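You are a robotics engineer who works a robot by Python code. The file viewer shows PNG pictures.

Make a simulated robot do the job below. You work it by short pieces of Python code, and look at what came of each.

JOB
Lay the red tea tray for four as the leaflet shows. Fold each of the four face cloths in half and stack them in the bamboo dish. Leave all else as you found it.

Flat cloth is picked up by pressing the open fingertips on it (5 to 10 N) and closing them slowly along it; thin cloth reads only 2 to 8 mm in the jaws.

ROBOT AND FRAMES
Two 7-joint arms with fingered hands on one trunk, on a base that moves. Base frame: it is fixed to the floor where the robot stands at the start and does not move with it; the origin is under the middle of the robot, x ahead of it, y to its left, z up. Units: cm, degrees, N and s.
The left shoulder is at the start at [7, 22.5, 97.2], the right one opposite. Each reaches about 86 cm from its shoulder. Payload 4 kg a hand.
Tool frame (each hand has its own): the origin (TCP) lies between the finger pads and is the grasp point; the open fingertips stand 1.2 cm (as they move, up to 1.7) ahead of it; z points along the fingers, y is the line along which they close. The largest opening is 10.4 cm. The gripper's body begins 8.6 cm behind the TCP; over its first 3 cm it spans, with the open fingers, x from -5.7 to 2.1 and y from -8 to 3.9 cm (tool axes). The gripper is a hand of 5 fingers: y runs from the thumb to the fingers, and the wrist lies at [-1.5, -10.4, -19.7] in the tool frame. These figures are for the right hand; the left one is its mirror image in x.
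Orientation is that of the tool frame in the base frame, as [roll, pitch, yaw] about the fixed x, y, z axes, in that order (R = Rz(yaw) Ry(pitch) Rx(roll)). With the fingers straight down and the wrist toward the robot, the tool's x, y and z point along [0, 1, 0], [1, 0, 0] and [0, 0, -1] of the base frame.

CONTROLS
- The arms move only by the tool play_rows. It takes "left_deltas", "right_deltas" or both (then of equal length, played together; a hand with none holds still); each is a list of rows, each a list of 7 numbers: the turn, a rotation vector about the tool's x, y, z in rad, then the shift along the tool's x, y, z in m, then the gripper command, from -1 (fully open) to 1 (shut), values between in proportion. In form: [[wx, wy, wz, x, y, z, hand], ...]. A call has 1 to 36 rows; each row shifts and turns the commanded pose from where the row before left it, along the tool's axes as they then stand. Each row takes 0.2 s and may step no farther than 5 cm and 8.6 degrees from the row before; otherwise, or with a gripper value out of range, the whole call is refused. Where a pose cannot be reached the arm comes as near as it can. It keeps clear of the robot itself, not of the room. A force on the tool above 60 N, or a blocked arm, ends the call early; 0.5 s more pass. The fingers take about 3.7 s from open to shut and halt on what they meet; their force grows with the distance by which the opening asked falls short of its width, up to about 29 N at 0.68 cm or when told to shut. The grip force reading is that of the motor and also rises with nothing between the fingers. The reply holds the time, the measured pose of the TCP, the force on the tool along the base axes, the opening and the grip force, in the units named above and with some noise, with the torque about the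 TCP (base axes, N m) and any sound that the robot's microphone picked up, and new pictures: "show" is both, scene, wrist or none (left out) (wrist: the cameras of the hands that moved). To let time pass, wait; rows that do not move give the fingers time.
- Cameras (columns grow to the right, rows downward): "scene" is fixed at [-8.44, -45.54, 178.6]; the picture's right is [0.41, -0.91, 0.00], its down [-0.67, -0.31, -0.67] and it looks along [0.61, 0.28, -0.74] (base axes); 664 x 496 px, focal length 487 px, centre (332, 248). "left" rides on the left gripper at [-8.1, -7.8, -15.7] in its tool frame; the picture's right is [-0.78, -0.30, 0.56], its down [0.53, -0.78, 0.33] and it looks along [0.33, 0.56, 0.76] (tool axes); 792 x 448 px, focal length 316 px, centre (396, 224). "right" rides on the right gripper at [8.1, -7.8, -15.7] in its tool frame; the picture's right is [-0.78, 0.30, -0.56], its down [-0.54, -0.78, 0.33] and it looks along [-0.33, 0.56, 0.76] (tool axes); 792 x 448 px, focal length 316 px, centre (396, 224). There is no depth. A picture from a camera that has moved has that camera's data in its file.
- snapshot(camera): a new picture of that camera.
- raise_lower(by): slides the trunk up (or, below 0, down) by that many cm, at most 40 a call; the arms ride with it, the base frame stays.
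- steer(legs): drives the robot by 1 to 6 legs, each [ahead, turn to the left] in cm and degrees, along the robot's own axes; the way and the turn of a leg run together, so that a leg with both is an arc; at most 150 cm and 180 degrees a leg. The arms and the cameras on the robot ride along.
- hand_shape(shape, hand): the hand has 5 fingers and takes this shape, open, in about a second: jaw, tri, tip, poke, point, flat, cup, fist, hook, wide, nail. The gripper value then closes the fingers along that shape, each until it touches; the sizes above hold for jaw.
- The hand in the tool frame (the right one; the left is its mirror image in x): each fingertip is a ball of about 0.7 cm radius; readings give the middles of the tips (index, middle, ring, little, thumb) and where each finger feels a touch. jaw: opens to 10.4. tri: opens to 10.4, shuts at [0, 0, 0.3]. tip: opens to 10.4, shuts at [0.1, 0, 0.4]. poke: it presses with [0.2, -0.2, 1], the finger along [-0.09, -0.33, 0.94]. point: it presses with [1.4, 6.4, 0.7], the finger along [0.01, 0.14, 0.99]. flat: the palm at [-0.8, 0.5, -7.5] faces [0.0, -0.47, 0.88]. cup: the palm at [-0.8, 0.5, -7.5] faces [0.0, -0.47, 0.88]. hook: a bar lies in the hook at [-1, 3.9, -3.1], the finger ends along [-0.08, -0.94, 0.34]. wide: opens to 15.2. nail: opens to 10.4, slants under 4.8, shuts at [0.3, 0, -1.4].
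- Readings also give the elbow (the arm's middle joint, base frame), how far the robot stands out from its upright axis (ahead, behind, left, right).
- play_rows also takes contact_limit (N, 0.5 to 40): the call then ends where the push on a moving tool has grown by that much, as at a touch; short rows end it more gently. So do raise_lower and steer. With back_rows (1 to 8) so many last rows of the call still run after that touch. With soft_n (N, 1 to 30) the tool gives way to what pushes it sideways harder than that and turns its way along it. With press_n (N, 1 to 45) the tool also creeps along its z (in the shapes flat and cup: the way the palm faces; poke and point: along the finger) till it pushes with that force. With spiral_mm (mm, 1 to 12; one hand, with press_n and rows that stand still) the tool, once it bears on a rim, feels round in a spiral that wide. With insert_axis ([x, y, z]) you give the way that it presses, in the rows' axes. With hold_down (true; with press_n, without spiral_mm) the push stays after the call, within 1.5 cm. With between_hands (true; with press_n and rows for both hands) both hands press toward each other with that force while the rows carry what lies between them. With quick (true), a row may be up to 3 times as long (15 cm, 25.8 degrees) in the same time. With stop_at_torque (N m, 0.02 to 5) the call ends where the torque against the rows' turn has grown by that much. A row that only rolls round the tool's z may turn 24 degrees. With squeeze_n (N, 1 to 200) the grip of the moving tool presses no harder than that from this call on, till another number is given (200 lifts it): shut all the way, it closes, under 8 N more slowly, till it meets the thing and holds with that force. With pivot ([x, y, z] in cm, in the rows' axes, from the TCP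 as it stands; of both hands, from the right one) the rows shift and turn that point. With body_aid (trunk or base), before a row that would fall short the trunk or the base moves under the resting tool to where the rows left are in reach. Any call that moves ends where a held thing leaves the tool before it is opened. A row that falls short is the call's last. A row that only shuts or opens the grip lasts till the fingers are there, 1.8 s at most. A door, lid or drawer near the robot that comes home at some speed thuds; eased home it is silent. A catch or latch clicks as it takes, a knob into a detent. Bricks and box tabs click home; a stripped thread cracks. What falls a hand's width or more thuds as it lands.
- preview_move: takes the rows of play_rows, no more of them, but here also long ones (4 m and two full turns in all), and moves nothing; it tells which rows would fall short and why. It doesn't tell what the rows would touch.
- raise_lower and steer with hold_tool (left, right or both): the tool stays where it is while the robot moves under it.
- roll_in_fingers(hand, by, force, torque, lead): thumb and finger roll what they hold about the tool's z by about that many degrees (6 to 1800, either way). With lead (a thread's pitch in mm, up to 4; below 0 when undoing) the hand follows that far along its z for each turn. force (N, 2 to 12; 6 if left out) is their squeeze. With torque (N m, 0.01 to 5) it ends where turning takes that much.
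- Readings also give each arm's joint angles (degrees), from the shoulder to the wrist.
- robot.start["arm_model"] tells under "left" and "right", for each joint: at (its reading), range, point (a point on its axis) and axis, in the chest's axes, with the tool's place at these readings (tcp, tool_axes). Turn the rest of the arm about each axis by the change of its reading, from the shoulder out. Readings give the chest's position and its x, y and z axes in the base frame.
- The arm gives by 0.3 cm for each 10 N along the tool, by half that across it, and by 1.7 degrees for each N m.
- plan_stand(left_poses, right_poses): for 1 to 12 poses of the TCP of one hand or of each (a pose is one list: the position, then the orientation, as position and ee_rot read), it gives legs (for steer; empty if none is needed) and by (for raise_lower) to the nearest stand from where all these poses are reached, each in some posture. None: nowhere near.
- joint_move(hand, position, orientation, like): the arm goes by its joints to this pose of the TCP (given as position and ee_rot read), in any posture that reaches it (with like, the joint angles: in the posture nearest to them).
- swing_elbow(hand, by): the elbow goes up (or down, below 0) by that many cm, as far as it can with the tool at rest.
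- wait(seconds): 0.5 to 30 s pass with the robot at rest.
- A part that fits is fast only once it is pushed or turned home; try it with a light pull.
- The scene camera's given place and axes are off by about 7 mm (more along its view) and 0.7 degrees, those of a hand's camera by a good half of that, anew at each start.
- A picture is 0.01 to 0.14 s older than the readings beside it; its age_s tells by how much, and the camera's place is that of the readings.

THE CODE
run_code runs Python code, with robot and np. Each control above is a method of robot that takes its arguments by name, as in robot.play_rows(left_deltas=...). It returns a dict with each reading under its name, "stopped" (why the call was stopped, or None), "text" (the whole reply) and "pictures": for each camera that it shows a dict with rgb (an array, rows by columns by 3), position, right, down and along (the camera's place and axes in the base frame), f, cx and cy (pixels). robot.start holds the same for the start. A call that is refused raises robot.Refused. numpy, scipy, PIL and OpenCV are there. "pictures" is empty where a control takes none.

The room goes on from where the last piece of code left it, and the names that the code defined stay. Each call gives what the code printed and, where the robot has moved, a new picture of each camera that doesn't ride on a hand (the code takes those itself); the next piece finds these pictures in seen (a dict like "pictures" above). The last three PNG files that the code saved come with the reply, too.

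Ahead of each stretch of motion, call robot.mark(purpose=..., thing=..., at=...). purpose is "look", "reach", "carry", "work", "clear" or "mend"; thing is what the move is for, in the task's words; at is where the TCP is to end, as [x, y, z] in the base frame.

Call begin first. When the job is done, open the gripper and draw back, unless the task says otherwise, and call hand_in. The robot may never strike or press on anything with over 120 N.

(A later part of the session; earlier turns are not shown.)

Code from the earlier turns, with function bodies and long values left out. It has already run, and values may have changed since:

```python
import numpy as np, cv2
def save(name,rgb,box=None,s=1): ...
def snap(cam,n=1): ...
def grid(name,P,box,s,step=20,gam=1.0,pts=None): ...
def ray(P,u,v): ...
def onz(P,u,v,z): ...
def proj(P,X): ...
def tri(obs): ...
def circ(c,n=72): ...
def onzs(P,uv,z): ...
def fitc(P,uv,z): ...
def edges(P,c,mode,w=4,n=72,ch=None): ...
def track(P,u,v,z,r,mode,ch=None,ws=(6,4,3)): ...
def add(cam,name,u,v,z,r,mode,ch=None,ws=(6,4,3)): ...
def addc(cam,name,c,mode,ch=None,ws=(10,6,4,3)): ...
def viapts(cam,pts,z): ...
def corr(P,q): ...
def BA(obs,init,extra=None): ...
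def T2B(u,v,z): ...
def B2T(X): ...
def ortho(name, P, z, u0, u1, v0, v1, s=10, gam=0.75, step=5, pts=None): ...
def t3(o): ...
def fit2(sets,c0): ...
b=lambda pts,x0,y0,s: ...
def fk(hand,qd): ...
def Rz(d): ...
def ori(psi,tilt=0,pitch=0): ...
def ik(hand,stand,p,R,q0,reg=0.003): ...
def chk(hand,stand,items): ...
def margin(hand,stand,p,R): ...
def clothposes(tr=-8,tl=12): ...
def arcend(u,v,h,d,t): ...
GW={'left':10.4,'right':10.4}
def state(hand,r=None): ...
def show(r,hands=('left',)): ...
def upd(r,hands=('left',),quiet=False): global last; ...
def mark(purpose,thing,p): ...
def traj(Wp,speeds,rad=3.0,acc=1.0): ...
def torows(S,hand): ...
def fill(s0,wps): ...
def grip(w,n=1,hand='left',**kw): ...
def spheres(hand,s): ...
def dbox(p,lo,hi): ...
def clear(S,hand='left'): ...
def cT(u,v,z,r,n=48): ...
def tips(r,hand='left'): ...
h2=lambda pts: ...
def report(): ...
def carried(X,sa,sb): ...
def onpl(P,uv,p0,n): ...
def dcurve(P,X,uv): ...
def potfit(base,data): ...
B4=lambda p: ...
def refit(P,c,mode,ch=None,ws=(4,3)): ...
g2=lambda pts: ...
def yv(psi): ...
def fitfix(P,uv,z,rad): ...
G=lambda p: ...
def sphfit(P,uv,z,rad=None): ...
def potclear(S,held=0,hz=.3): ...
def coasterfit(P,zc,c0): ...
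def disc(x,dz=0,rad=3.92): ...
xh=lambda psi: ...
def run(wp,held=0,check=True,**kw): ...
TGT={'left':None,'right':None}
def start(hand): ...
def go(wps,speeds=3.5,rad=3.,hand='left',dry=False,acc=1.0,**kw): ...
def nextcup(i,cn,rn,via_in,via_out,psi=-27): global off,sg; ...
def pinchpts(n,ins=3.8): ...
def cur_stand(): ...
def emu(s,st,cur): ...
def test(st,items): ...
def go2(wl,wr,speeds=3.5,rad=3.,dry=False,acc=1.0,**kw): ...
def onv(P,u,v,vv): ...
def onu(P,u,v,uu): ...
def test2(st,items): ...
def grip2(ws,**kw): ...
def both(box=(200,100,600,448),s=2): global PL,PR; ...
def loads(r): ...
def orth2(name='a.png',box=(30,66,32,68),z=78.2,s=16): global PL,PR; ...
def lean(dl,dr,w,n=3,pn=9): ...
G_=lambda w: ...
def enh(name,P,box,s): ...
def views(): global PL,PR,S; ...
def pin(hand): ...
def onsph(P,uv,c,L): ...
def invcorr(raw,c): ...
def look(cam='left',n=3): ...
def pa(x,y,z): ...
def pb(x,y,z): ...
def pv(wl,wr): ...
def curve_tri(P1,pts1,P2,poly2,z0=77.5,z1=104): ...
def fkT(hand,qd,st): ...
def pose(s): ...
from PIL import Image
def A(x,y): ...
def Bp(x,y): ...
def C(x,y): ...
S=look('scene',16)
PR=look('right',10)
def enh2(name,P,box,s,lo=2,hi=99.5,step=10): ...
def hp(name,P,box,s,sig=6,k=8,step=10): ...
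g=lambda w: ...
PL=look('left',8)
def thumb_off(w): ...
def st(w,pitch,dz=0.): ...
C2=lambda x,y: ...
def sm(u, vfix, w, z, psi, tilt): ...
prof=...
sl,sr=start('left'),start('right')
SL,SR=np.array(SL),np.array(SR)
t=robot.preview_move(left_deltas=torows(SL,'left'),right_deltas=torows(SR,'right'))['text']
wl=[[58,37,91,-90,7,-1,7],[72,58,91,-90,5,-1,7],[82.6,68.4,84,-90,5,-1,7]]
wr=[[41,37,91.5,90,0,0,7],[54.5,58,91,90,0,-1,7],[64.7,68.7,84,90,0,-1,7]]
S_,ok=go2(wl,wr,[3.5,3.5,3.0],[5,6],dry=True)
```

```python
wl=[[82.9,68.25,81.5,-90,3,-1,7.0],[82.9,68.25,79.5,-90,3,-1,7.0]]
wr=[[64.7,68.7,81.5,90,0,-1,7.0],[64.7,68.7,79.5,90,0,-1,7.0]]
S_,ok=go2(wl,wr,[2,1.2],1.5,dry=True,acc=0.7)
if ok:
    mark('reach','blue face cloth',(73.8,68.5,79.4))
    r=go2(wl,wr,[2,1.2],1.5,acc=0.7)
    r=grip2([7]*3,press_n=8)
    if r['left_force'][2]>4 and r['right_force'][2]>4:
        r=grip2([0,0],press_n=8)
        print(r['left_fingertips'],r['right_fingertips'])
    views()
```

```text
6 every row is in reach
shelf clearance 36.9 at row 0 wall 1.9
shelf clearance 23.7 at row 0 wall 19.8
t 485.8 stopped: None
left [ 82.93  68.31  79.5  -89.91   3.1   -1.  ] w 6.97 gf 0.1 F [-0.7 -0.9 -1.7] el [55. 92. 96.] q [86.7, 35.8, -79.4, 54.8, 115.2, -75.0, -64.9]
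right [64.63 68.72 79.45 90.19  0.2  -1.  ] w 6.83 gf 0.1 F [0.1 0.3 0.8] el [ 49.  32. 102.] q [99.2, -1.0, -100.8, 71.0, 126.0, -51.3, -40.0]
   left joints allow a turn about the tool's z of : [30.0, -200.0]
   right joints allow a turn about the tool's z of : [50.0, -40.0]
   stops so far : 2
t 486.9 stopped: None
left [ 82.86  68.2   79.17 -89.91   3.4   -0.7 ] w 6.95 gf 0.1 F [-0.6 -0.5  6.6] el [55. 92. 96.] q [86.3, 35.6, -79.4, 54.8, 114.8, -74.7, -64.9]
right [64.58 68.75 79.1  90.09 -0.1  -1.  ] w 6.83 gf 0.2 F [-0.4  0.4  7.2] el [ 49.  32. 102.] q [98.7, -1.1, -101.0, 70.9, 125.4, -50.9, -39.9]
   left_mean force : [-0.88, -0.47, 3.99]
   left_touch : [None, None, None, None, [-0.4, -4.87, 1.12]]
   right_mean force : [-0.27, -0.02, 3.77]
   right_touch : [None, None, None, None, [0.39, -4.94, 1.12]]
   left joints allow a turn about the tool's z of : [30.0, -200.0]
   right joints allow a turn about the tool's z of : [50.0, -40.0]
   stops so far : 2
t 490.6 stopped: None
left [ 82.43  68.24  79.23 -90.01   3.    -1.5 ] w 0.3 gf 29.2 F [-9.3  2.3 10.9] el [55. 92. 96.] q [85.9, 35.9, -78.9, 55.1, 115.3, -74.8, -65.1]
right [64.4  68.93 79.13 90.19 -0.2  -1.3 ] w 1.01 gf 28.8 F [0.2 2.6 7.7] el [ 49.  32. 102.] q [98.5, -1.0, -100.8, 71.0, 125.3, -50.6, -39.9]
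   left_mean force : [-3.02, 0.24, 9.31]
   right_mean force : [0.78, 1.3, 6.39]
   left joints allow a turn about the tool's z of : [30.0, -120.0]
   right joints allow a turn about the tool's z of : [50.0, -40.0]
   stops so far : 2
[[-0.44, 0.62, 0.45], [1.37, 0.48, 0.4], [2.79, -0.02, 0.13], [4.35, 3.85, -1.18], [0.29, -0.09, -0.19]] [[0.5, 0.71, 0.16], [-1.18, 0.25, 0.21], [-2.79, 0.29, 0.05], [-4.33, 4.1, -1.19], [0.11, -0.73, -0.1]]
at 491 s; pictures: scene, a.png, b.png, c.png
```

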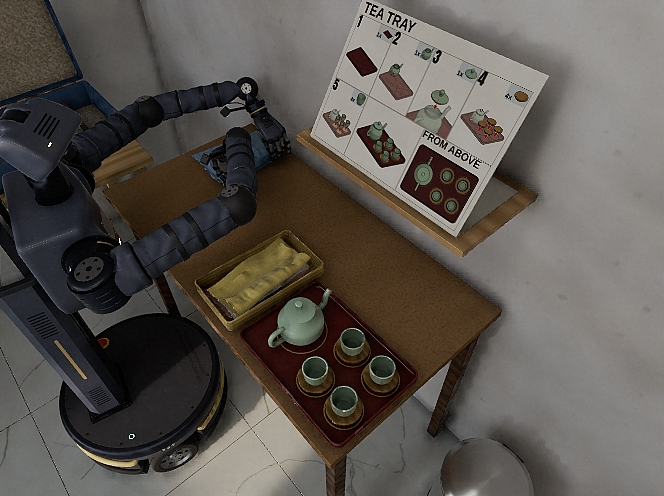

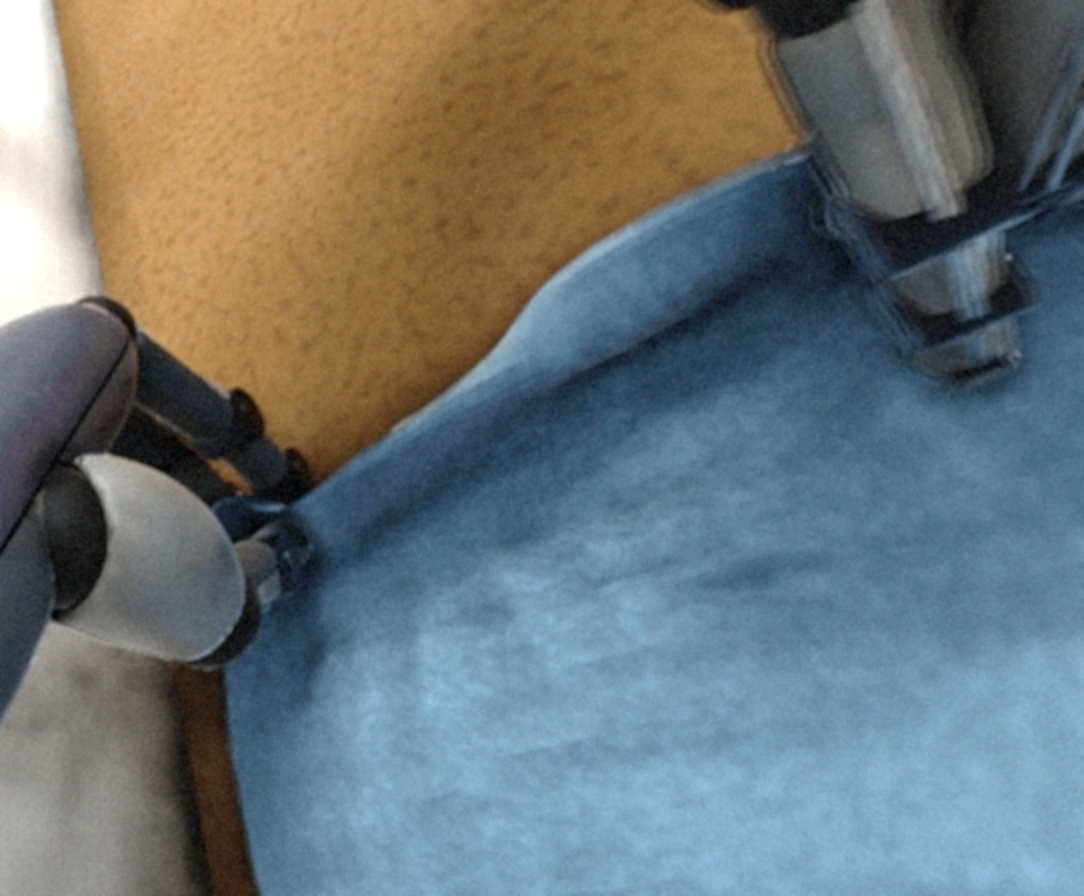

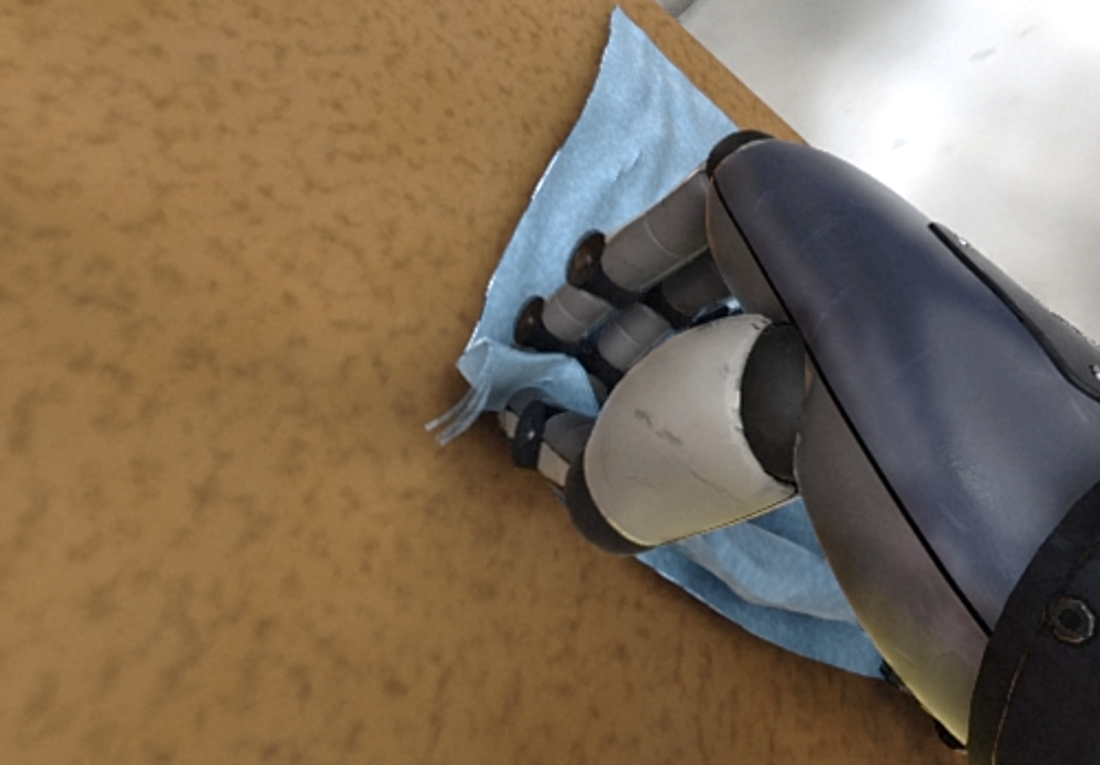

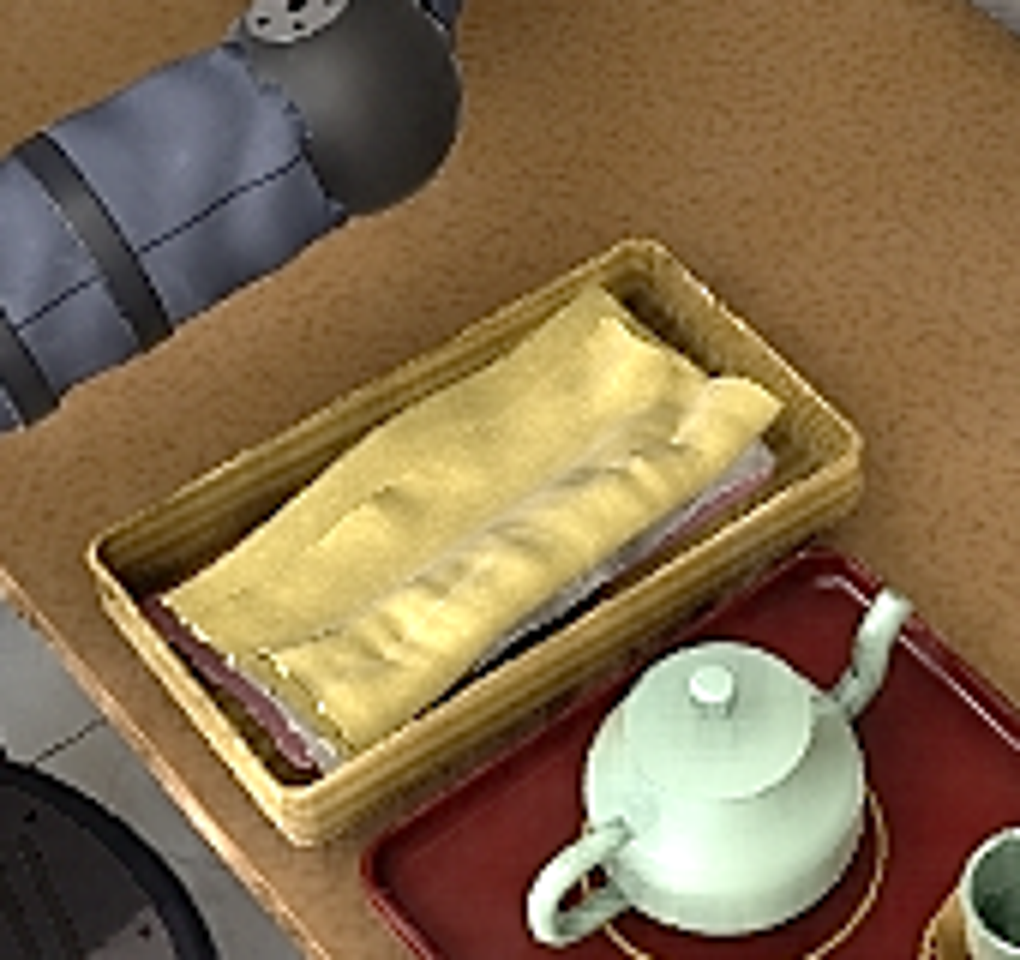

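```python
wl=[[82.3,69,85,-90,5,-1,0]]
wr=[[64.6,69.5,85,90,0,-1,0]]
mark('carry','blue face cloth',(73.5,69.3,85))
r=go2(wl,wr,1.4,1.5,acc=0.5)
print(r['left_fingertips'],r['right_fingertips'])
views()
```

```text
t 493.2 stopped: None
left [ 82.81  68.96  84.15 -90.01   4.7   -0.6 ] w 0.0 gf 28.8 F [-0.4  0.1 -2.4] el [55. 93. 98.] q [90.5, 36.7, -77.3, 56.2, 113.7, -78.6, -62.4]
right [64.91 69.33 84.44 89.69  0.3  -0.6 ] w 0.0 gf 28.9 F [-0.5 -0.2 -1.2] el [ 49.  33. 104.] q [101.6, -2.2, -94.9, 67.9, 124.5, -58.0, -36.9]
   left joints allow a turn about the tool's z of : [30.0, -110.0]
   right joints allow a turn about the tool's z of : [60.0, -40.0]
   stops so far : 2
[[-0.76, 0.61, 0.55], [1.12, 0.52, 0.67], [2.79, -0.02, 0.13], [4.35, 3.85, -1.18], [0.27, -0.13, -0.12]] [[0.6, 0.46, 0.48], [-1.05, 0.05, 0.38], [-2.82, -0.1, 0.08], [-4.23, 3.73, -1.23], [-0.03, -0.71, -0.08]]
at 493 s; pictures: scene, a.png, b.png, c.png
```

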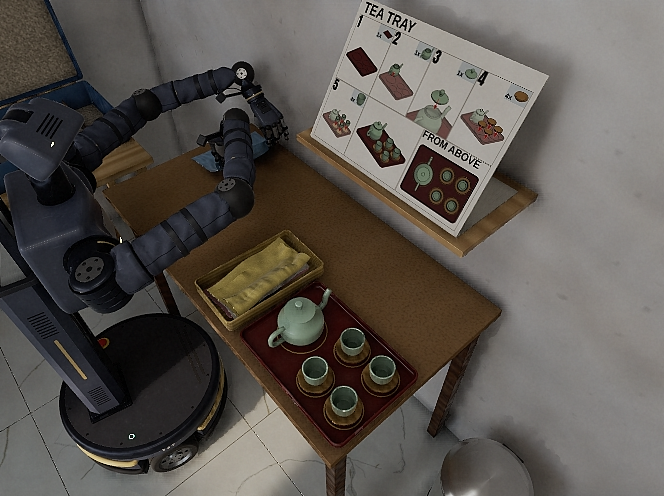

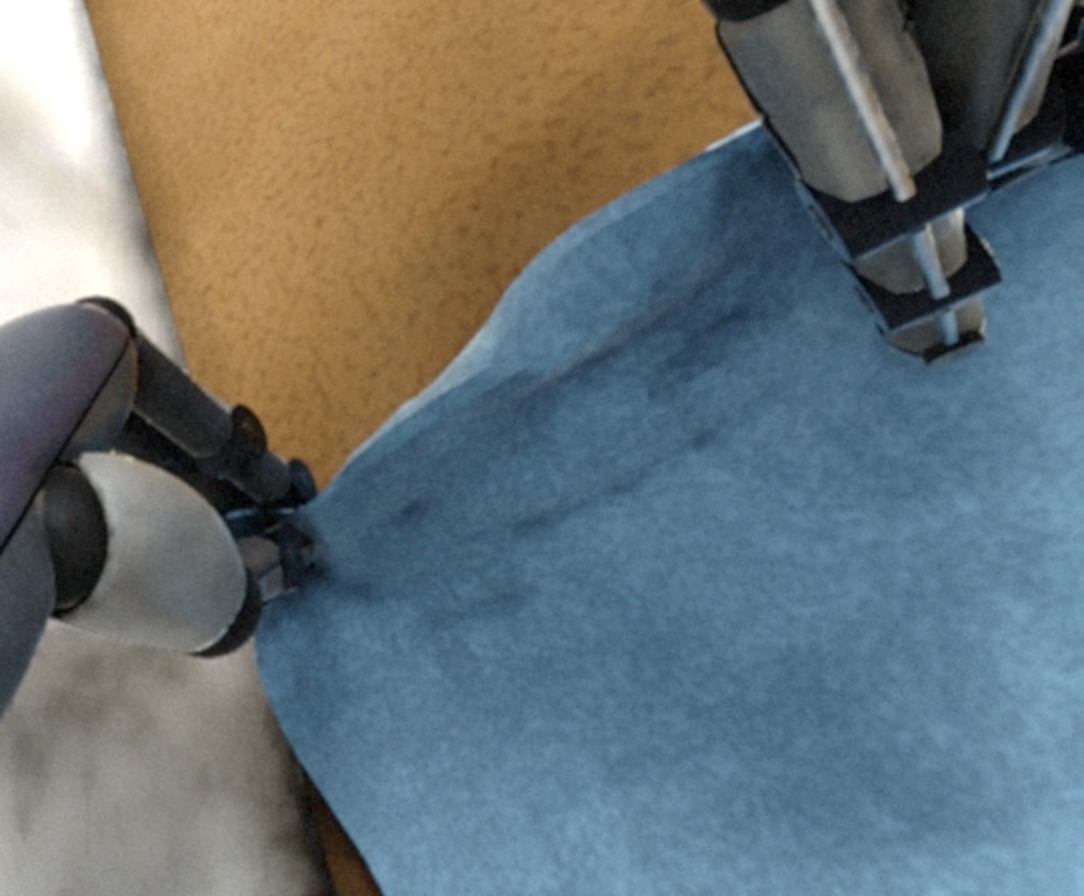

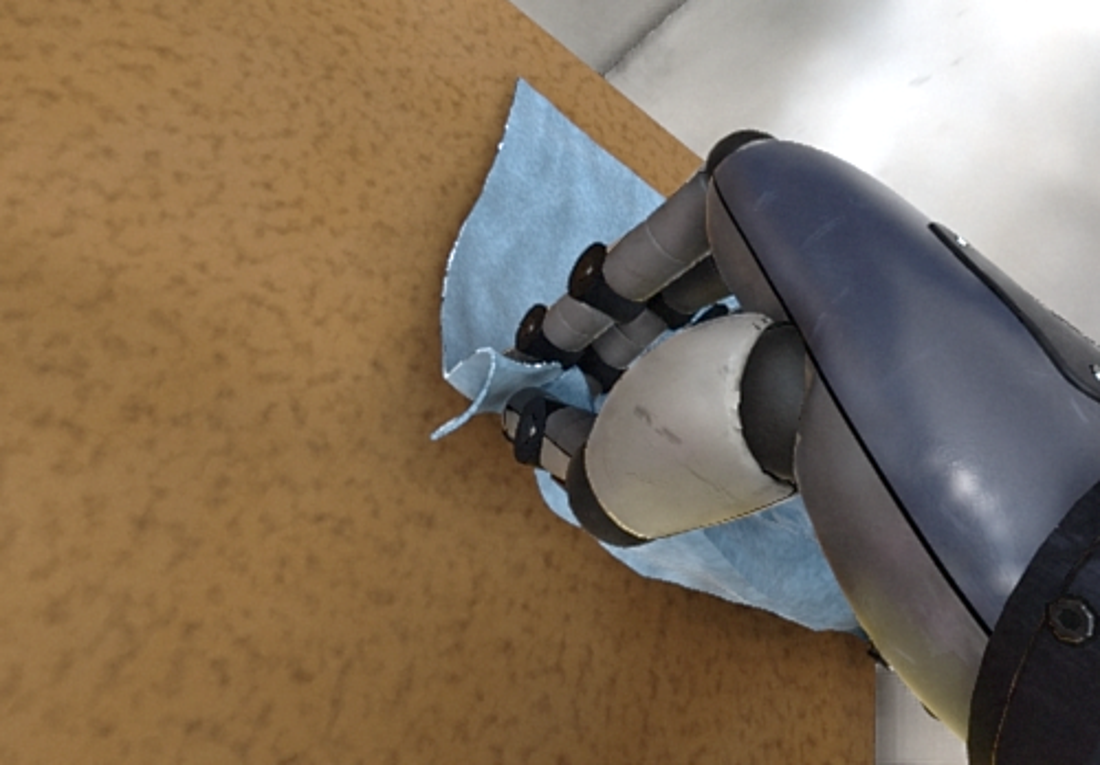

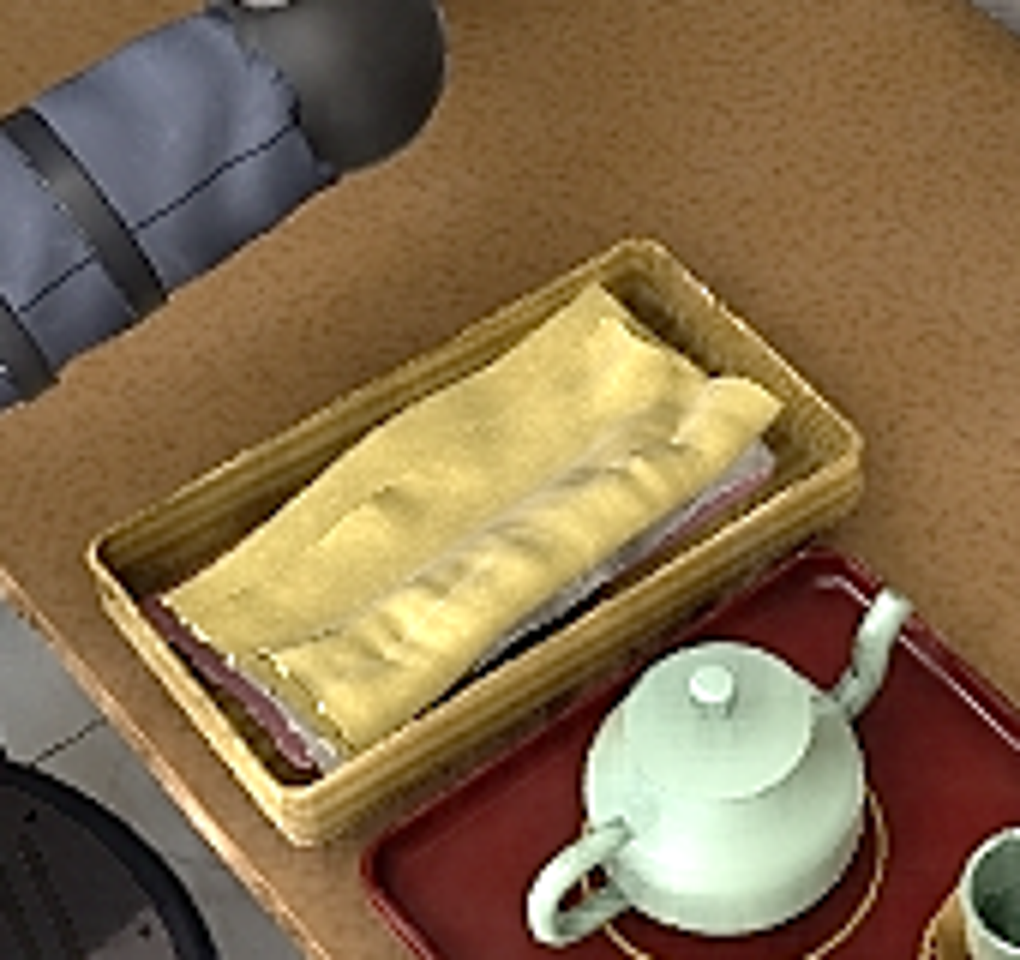

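```python
wl=[[81.5,69,97,-90,7,-2,0],[72,60,104.3,-90,9,-5,0],[58.1,42,104.8,-90,10,-10,0],[58.1,19.0,104.8,-90,10.5,-20,0]]
wr=[[63.8,69.3,97,90,0,0,0],[54.3,60.5,104.3,90,0,2,0],[40.4,43,104.8,90,0,6,0],[40.4,21.0,104.8,90,0,12,0]]
S_,ok=go2(wl,wr,[2.4,3,3.2,2.8],[5,6,6],dry=True,acc=0.45)
```

```text
31 every row is in reach
shelf clearance 3.4 at row 22 wall 2.1
shelf clearance 19.0 at row 16 wall 19.5
at 493 s; pictures: scene
```

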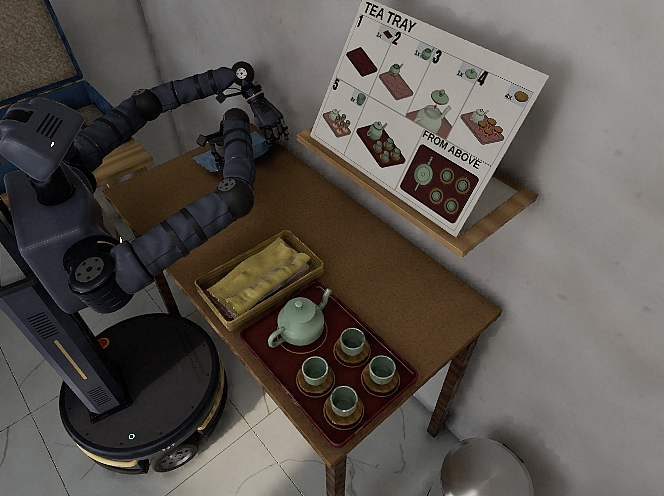

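```python
mark('carry','blue face cloth',(49.2,20,104.8))
r=go2(wl,wr,[2.4,3,3.2,2.8],[5,6,6],acc=0.45)
views()
```

```text
t 499.8 stopped: None
left [ 58.05  18.93 104.52 -89.81  10.8  -19.9 ] w 0.0 gf 29.0 F [-1.1 -0.5 -2.9] el [ 51.  65. 111.] q [114.8, -14.4, -82.6, 53.4, 109.9, -47.1, -13.6]
right [ 40.42  20.85 104.56  90.09   0.    12.  ] w 0.0 gf 29.4 F [ 0.7  0.7 -0.4] el [ 22.   4. 105.] q [123.2, 69.8, -75.7, 101.8, 138.7, -114.7, -44.8]
   left joints allow a turn about the tool's z of : [10.0, -30.0]
   right joints allow a turn about the tool's z of : [130.0, -40.0]
   stops so far : 2
at 501 s; pictures: scene, a.png, b.png, c.png
```

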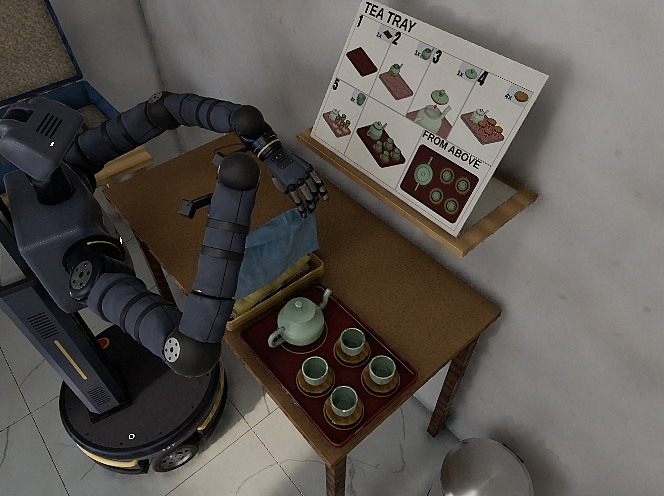

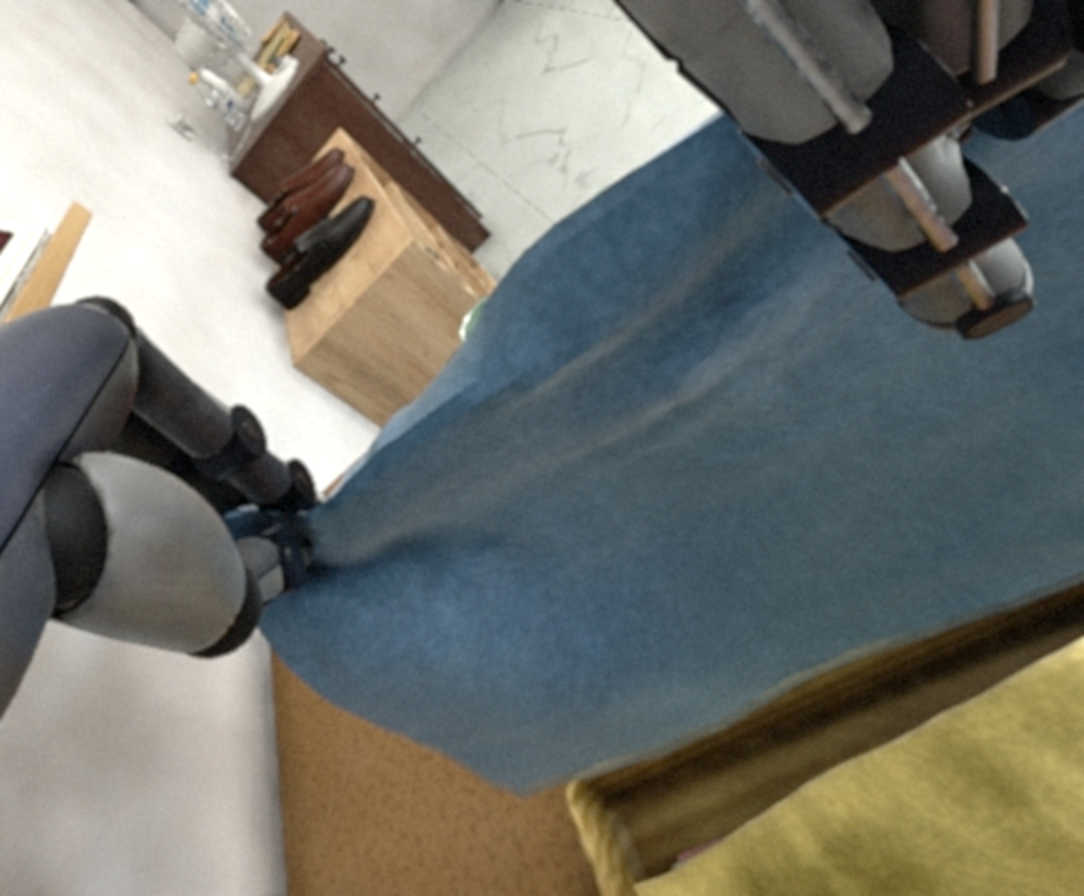

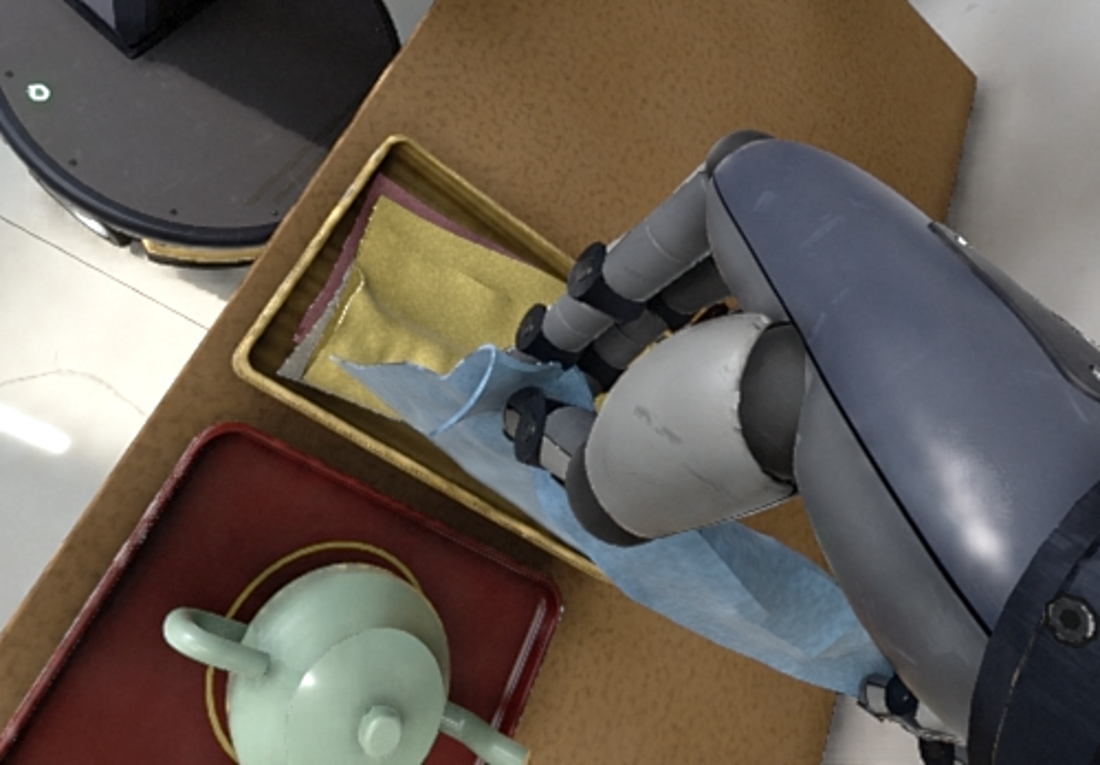

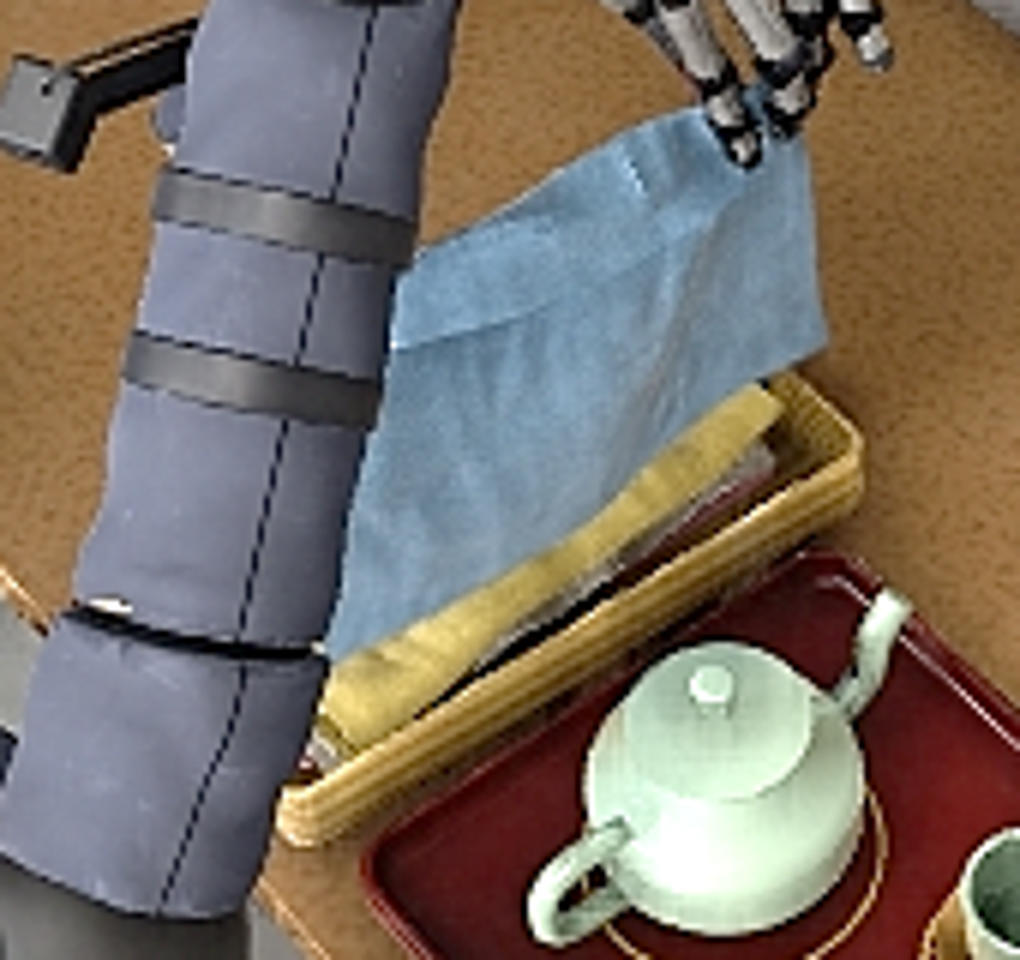

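```python
print('far bottom',t3([A(522,796),C(828,345)]))
curve_tri(PL,[A(x,y)[1:] for x,y in ((700,728),(850,655),(1070,578))],S,[C(x,y)[1:] for x,y in ((828,345),(735,395),(660,455),(590,520),(470,595),(325,668))])
curve_tri(PR,[Bp(x,y)[1:] for x,y in ((332,358),)],S,[C(x,y)[1:] for x,y in ((470,595),(325,668),(250,706))])
print('yellow fold')
for z in (81,82): print(z,[B2T(onz(*o,z)).round(1)[:2].tolist() for o in (A(637,885),A(850,762),A(1080,640),Bp(300,378),Bp(385,415))])
print('tail edge',[B2T(onz(*C(x,y),101)).round(1)[:2].tolist() for x,y in ((392,347),(530,315),(690,240))])
```

```text
far bottom (array([63.1, 20.6, 87.1]), [array([ 0.1, -0. ]), array([ 0., -0.])])
(599.75, 363.75) [55.2 21.  86.5] 0.14
(674.75, 327.25) [49.6 20.7 85.6] 0.12
(784.75, 288.75) [43.4 21.2 85.1] 0.33
(300.6390909090909, 262.45727272727277) [38.3 21.9 85. ] 0.02
yellow fold
81 [[62.5, 23.4], [52.4, 22.2], [44.1, 21.5], [38.0, 20.8], [43.2, 21.2]]
82 [[62.1, 23.6], [52.2, 22.5], [44.2, 21.8], [37.8, 20.7], [43.0, 21.1]]
tail edge [[43.3, 20.9], [48.0, 18.9], [54.7, 18.1]]
at 501 s; pictures: none, as the robot has not moved
```

```python
wl=[[56.9,19.3,98.6,-90,9,-18,0],[56.9,24.3,97.3,-90,8,-14,0],[56.9,31.5,90.3,-90,5,-8,0]]
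wr=[[39.3,20.0,100.6,90,0,12,0],[39.3,24.8,99.3,90,0,11,0],[39.3,32.0,91.4,90,0,8,0]]
S_,ok=go2(wl,wr,[1.4,1.6,1.8],[1.2,3],dry=True,acc=0.4)
if ok:
    mark('work','blue face cloth',(48.1,31.8,90.8))
    r=go2(wl,wr,[1.4,1.6,1.8],[1.2,3],acc=0.4)
    views()
```

```text
18 every row is in reach
shelf clearance 3.5 at row 0 wall 27.7
shelf clearance 19.9 at row 0 wall 44.1
t 505.3 stopped: None
left [ 56.91  31.54  90.15 -90.01   5.3   -8.1 ] w 0.0 gf 29.1 F [-0.4 -1.  -0.2] el [ 55.  76. 109.] q [110.8, 5.9, -95.8, 88.0, 104.1, -42.4, 1.8]
right [39.36 31.98 91.33 90.19 -0.2   7.9 ] w 0.0 gf 28.7 F [-1.   0.3 -0.1] el [ 21.   3. 102.] q [112.0, 74.2, -81.3, 130.1, 133.0, -85.4, -38.0]
   left joints allow a turn about the tool's z of : [80.0, -80.0]
   right joints allow a turn about the tool's z of : [40.0, -160.0]
   stops so far : 2
at 505 s; pictures: scene, a.png, b.png, c.png
```

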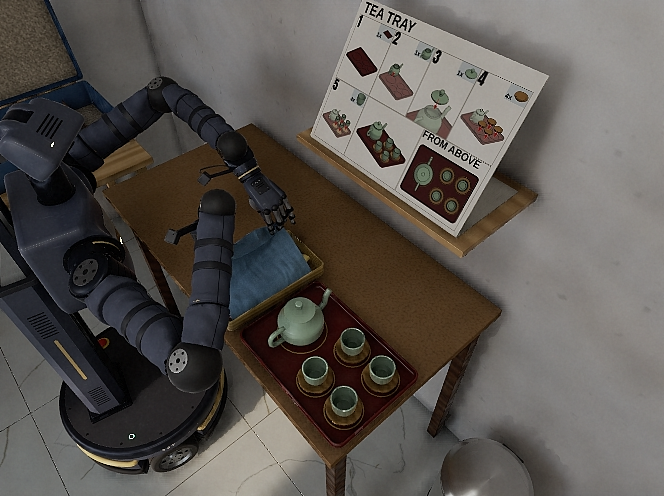

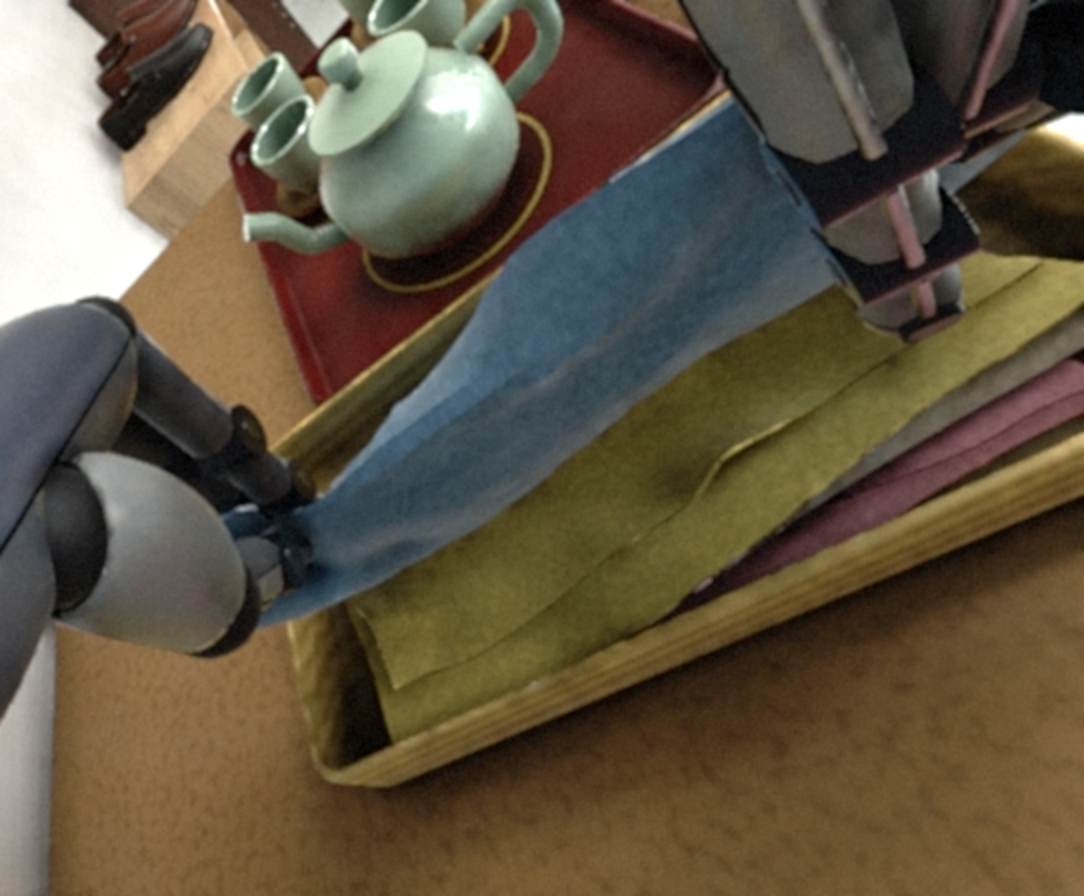

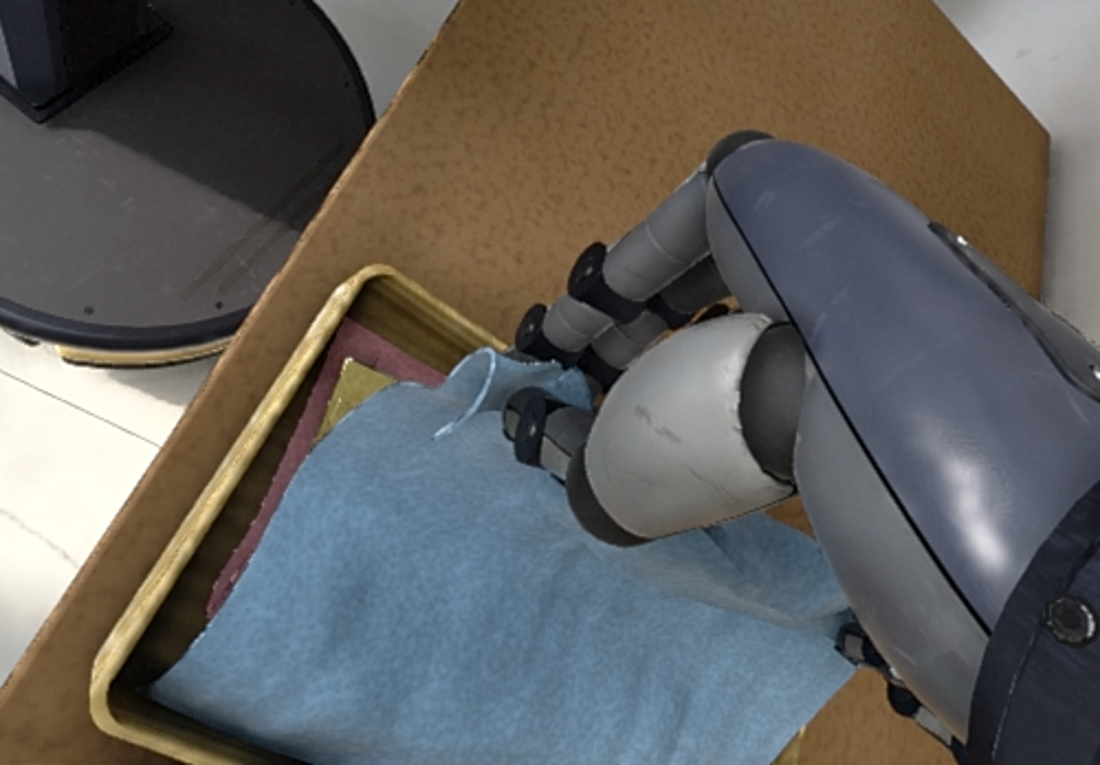

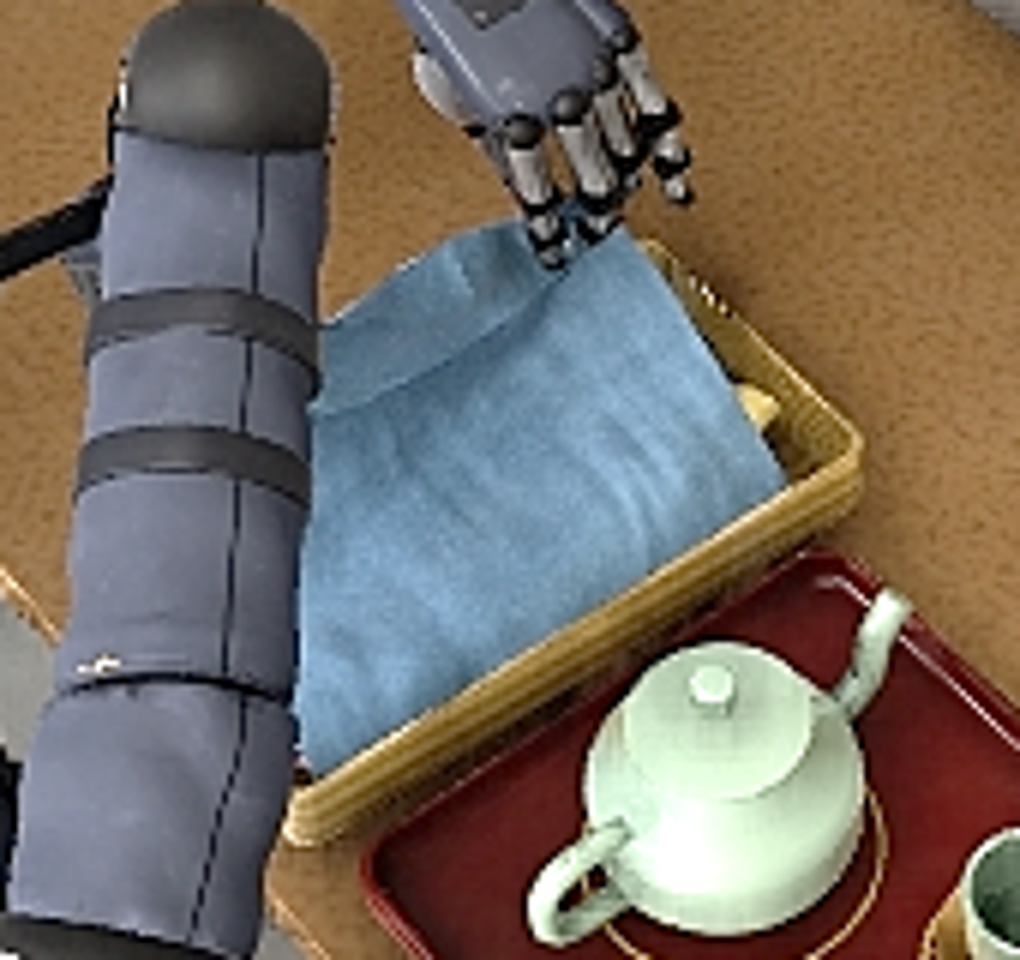

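```python
for z in (78.8,79.5,80.5,81.5):
    f=lambda o:B2T(onz(*o,z)).round(1)[:2].tolist()
    print(z,'near corner',f(Bp(148,688)),'edge',f(Bp(270,752)),'side',f(Bp(207,628)),'far side at rim',f(C(788,487)),f(C(760,435)))
curve_tri(PR,[Bp(x,y)[1:] for x,y in ((775,762),(810,718))],S,[C(x,y)[1:] for x,y in ((788,487),(735,388),(680,305),(630,232))])
grid('a.png',PR,(190,330,330,448),7,gam=0.7)
```

```text
78.8 near corner [36.4, 20.2] edge [41.3, 19.6] side [37.2, 22.4] far side at rim [61.0, 21.2] [62.0, 24.4]
79.5 near corner [36.3, 20.4] edge [41.1, 19.8] side [37.0, 22.5] far side at rim [60.7, 20.8] [61.6, 23.9]
80.5 near corner [36.1, 20.6] edge [40.7, 20.0] side [36.8, 22.6] far side at rim [60.2, 20.1] [61.1, 23.2]
81.5 near corner [35.9, 20.8] edge [40.4, 20.2] side [36.6, 22.8] far side at rim [59.7, 19.4] [60.6, 22.5]
(502.00272727272727, 446.09363636363634) [61.  26.  83.2] 0.16
(517.9118181818181, 426.09363636363634) [61.1 28.1 84.5] 0.12
at 505 s; pictures: a.png
```

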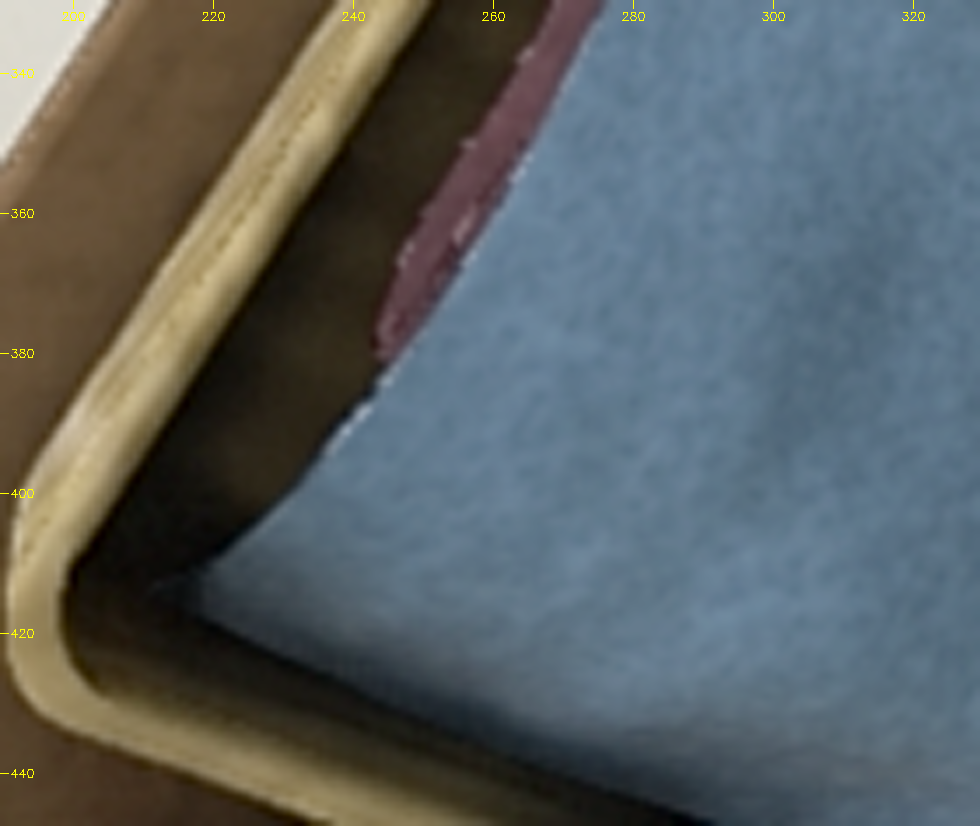

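```python
wl=[[56.9,34.8,90.6,-90,5,-6,0]]
wr=[[39.3,35.5,91.8,90,0,6,0]]
S_,ok=go2(wl,wr,1.1,3,dry=True,acc=0.4)
if ok:
    mark('work','blue face cloth',(48.1,35.1,91.2))
    r=go2(wl,wr,1.1,3,acc=0.4)
    views()
    for z in (80.5,81.5,82.5): pass
```

```text
6 every row is in reach
shelf clearance 10.9 at row 0 wall 28.1
shelf clearance 21.8 at row 0 wall 45.2
t 507.1 stopped: None
left [ 56.88  34.84  90.5  -90.21   5.1   -5.7 ] w 0.0 gf 28.5 F [-0.1  0.  -0.5] el [ 55.  78. 110.] q [112.3, 10.2, -96.0, 92.2, 106.0, -44.8, 1.1]
right [39.33 35.51 91.74 90.19  0.1   5.8 ] w 0.0 gf 29.0 F [-0.8 -1.1 -0.3] el [ 23.   4. 103.] q [114.3, 70.0, -83.2, 131.8, 134.1, -79.8, -33.6]
   left joints allow a turn about the tool's z of : [90.0, -90.0]
   right joints allow a turn about the tool's z of : [40.0, -160.0]
   stops so far : 2
at 507 s; pictures: scene, a.png, b.png, c.png
```

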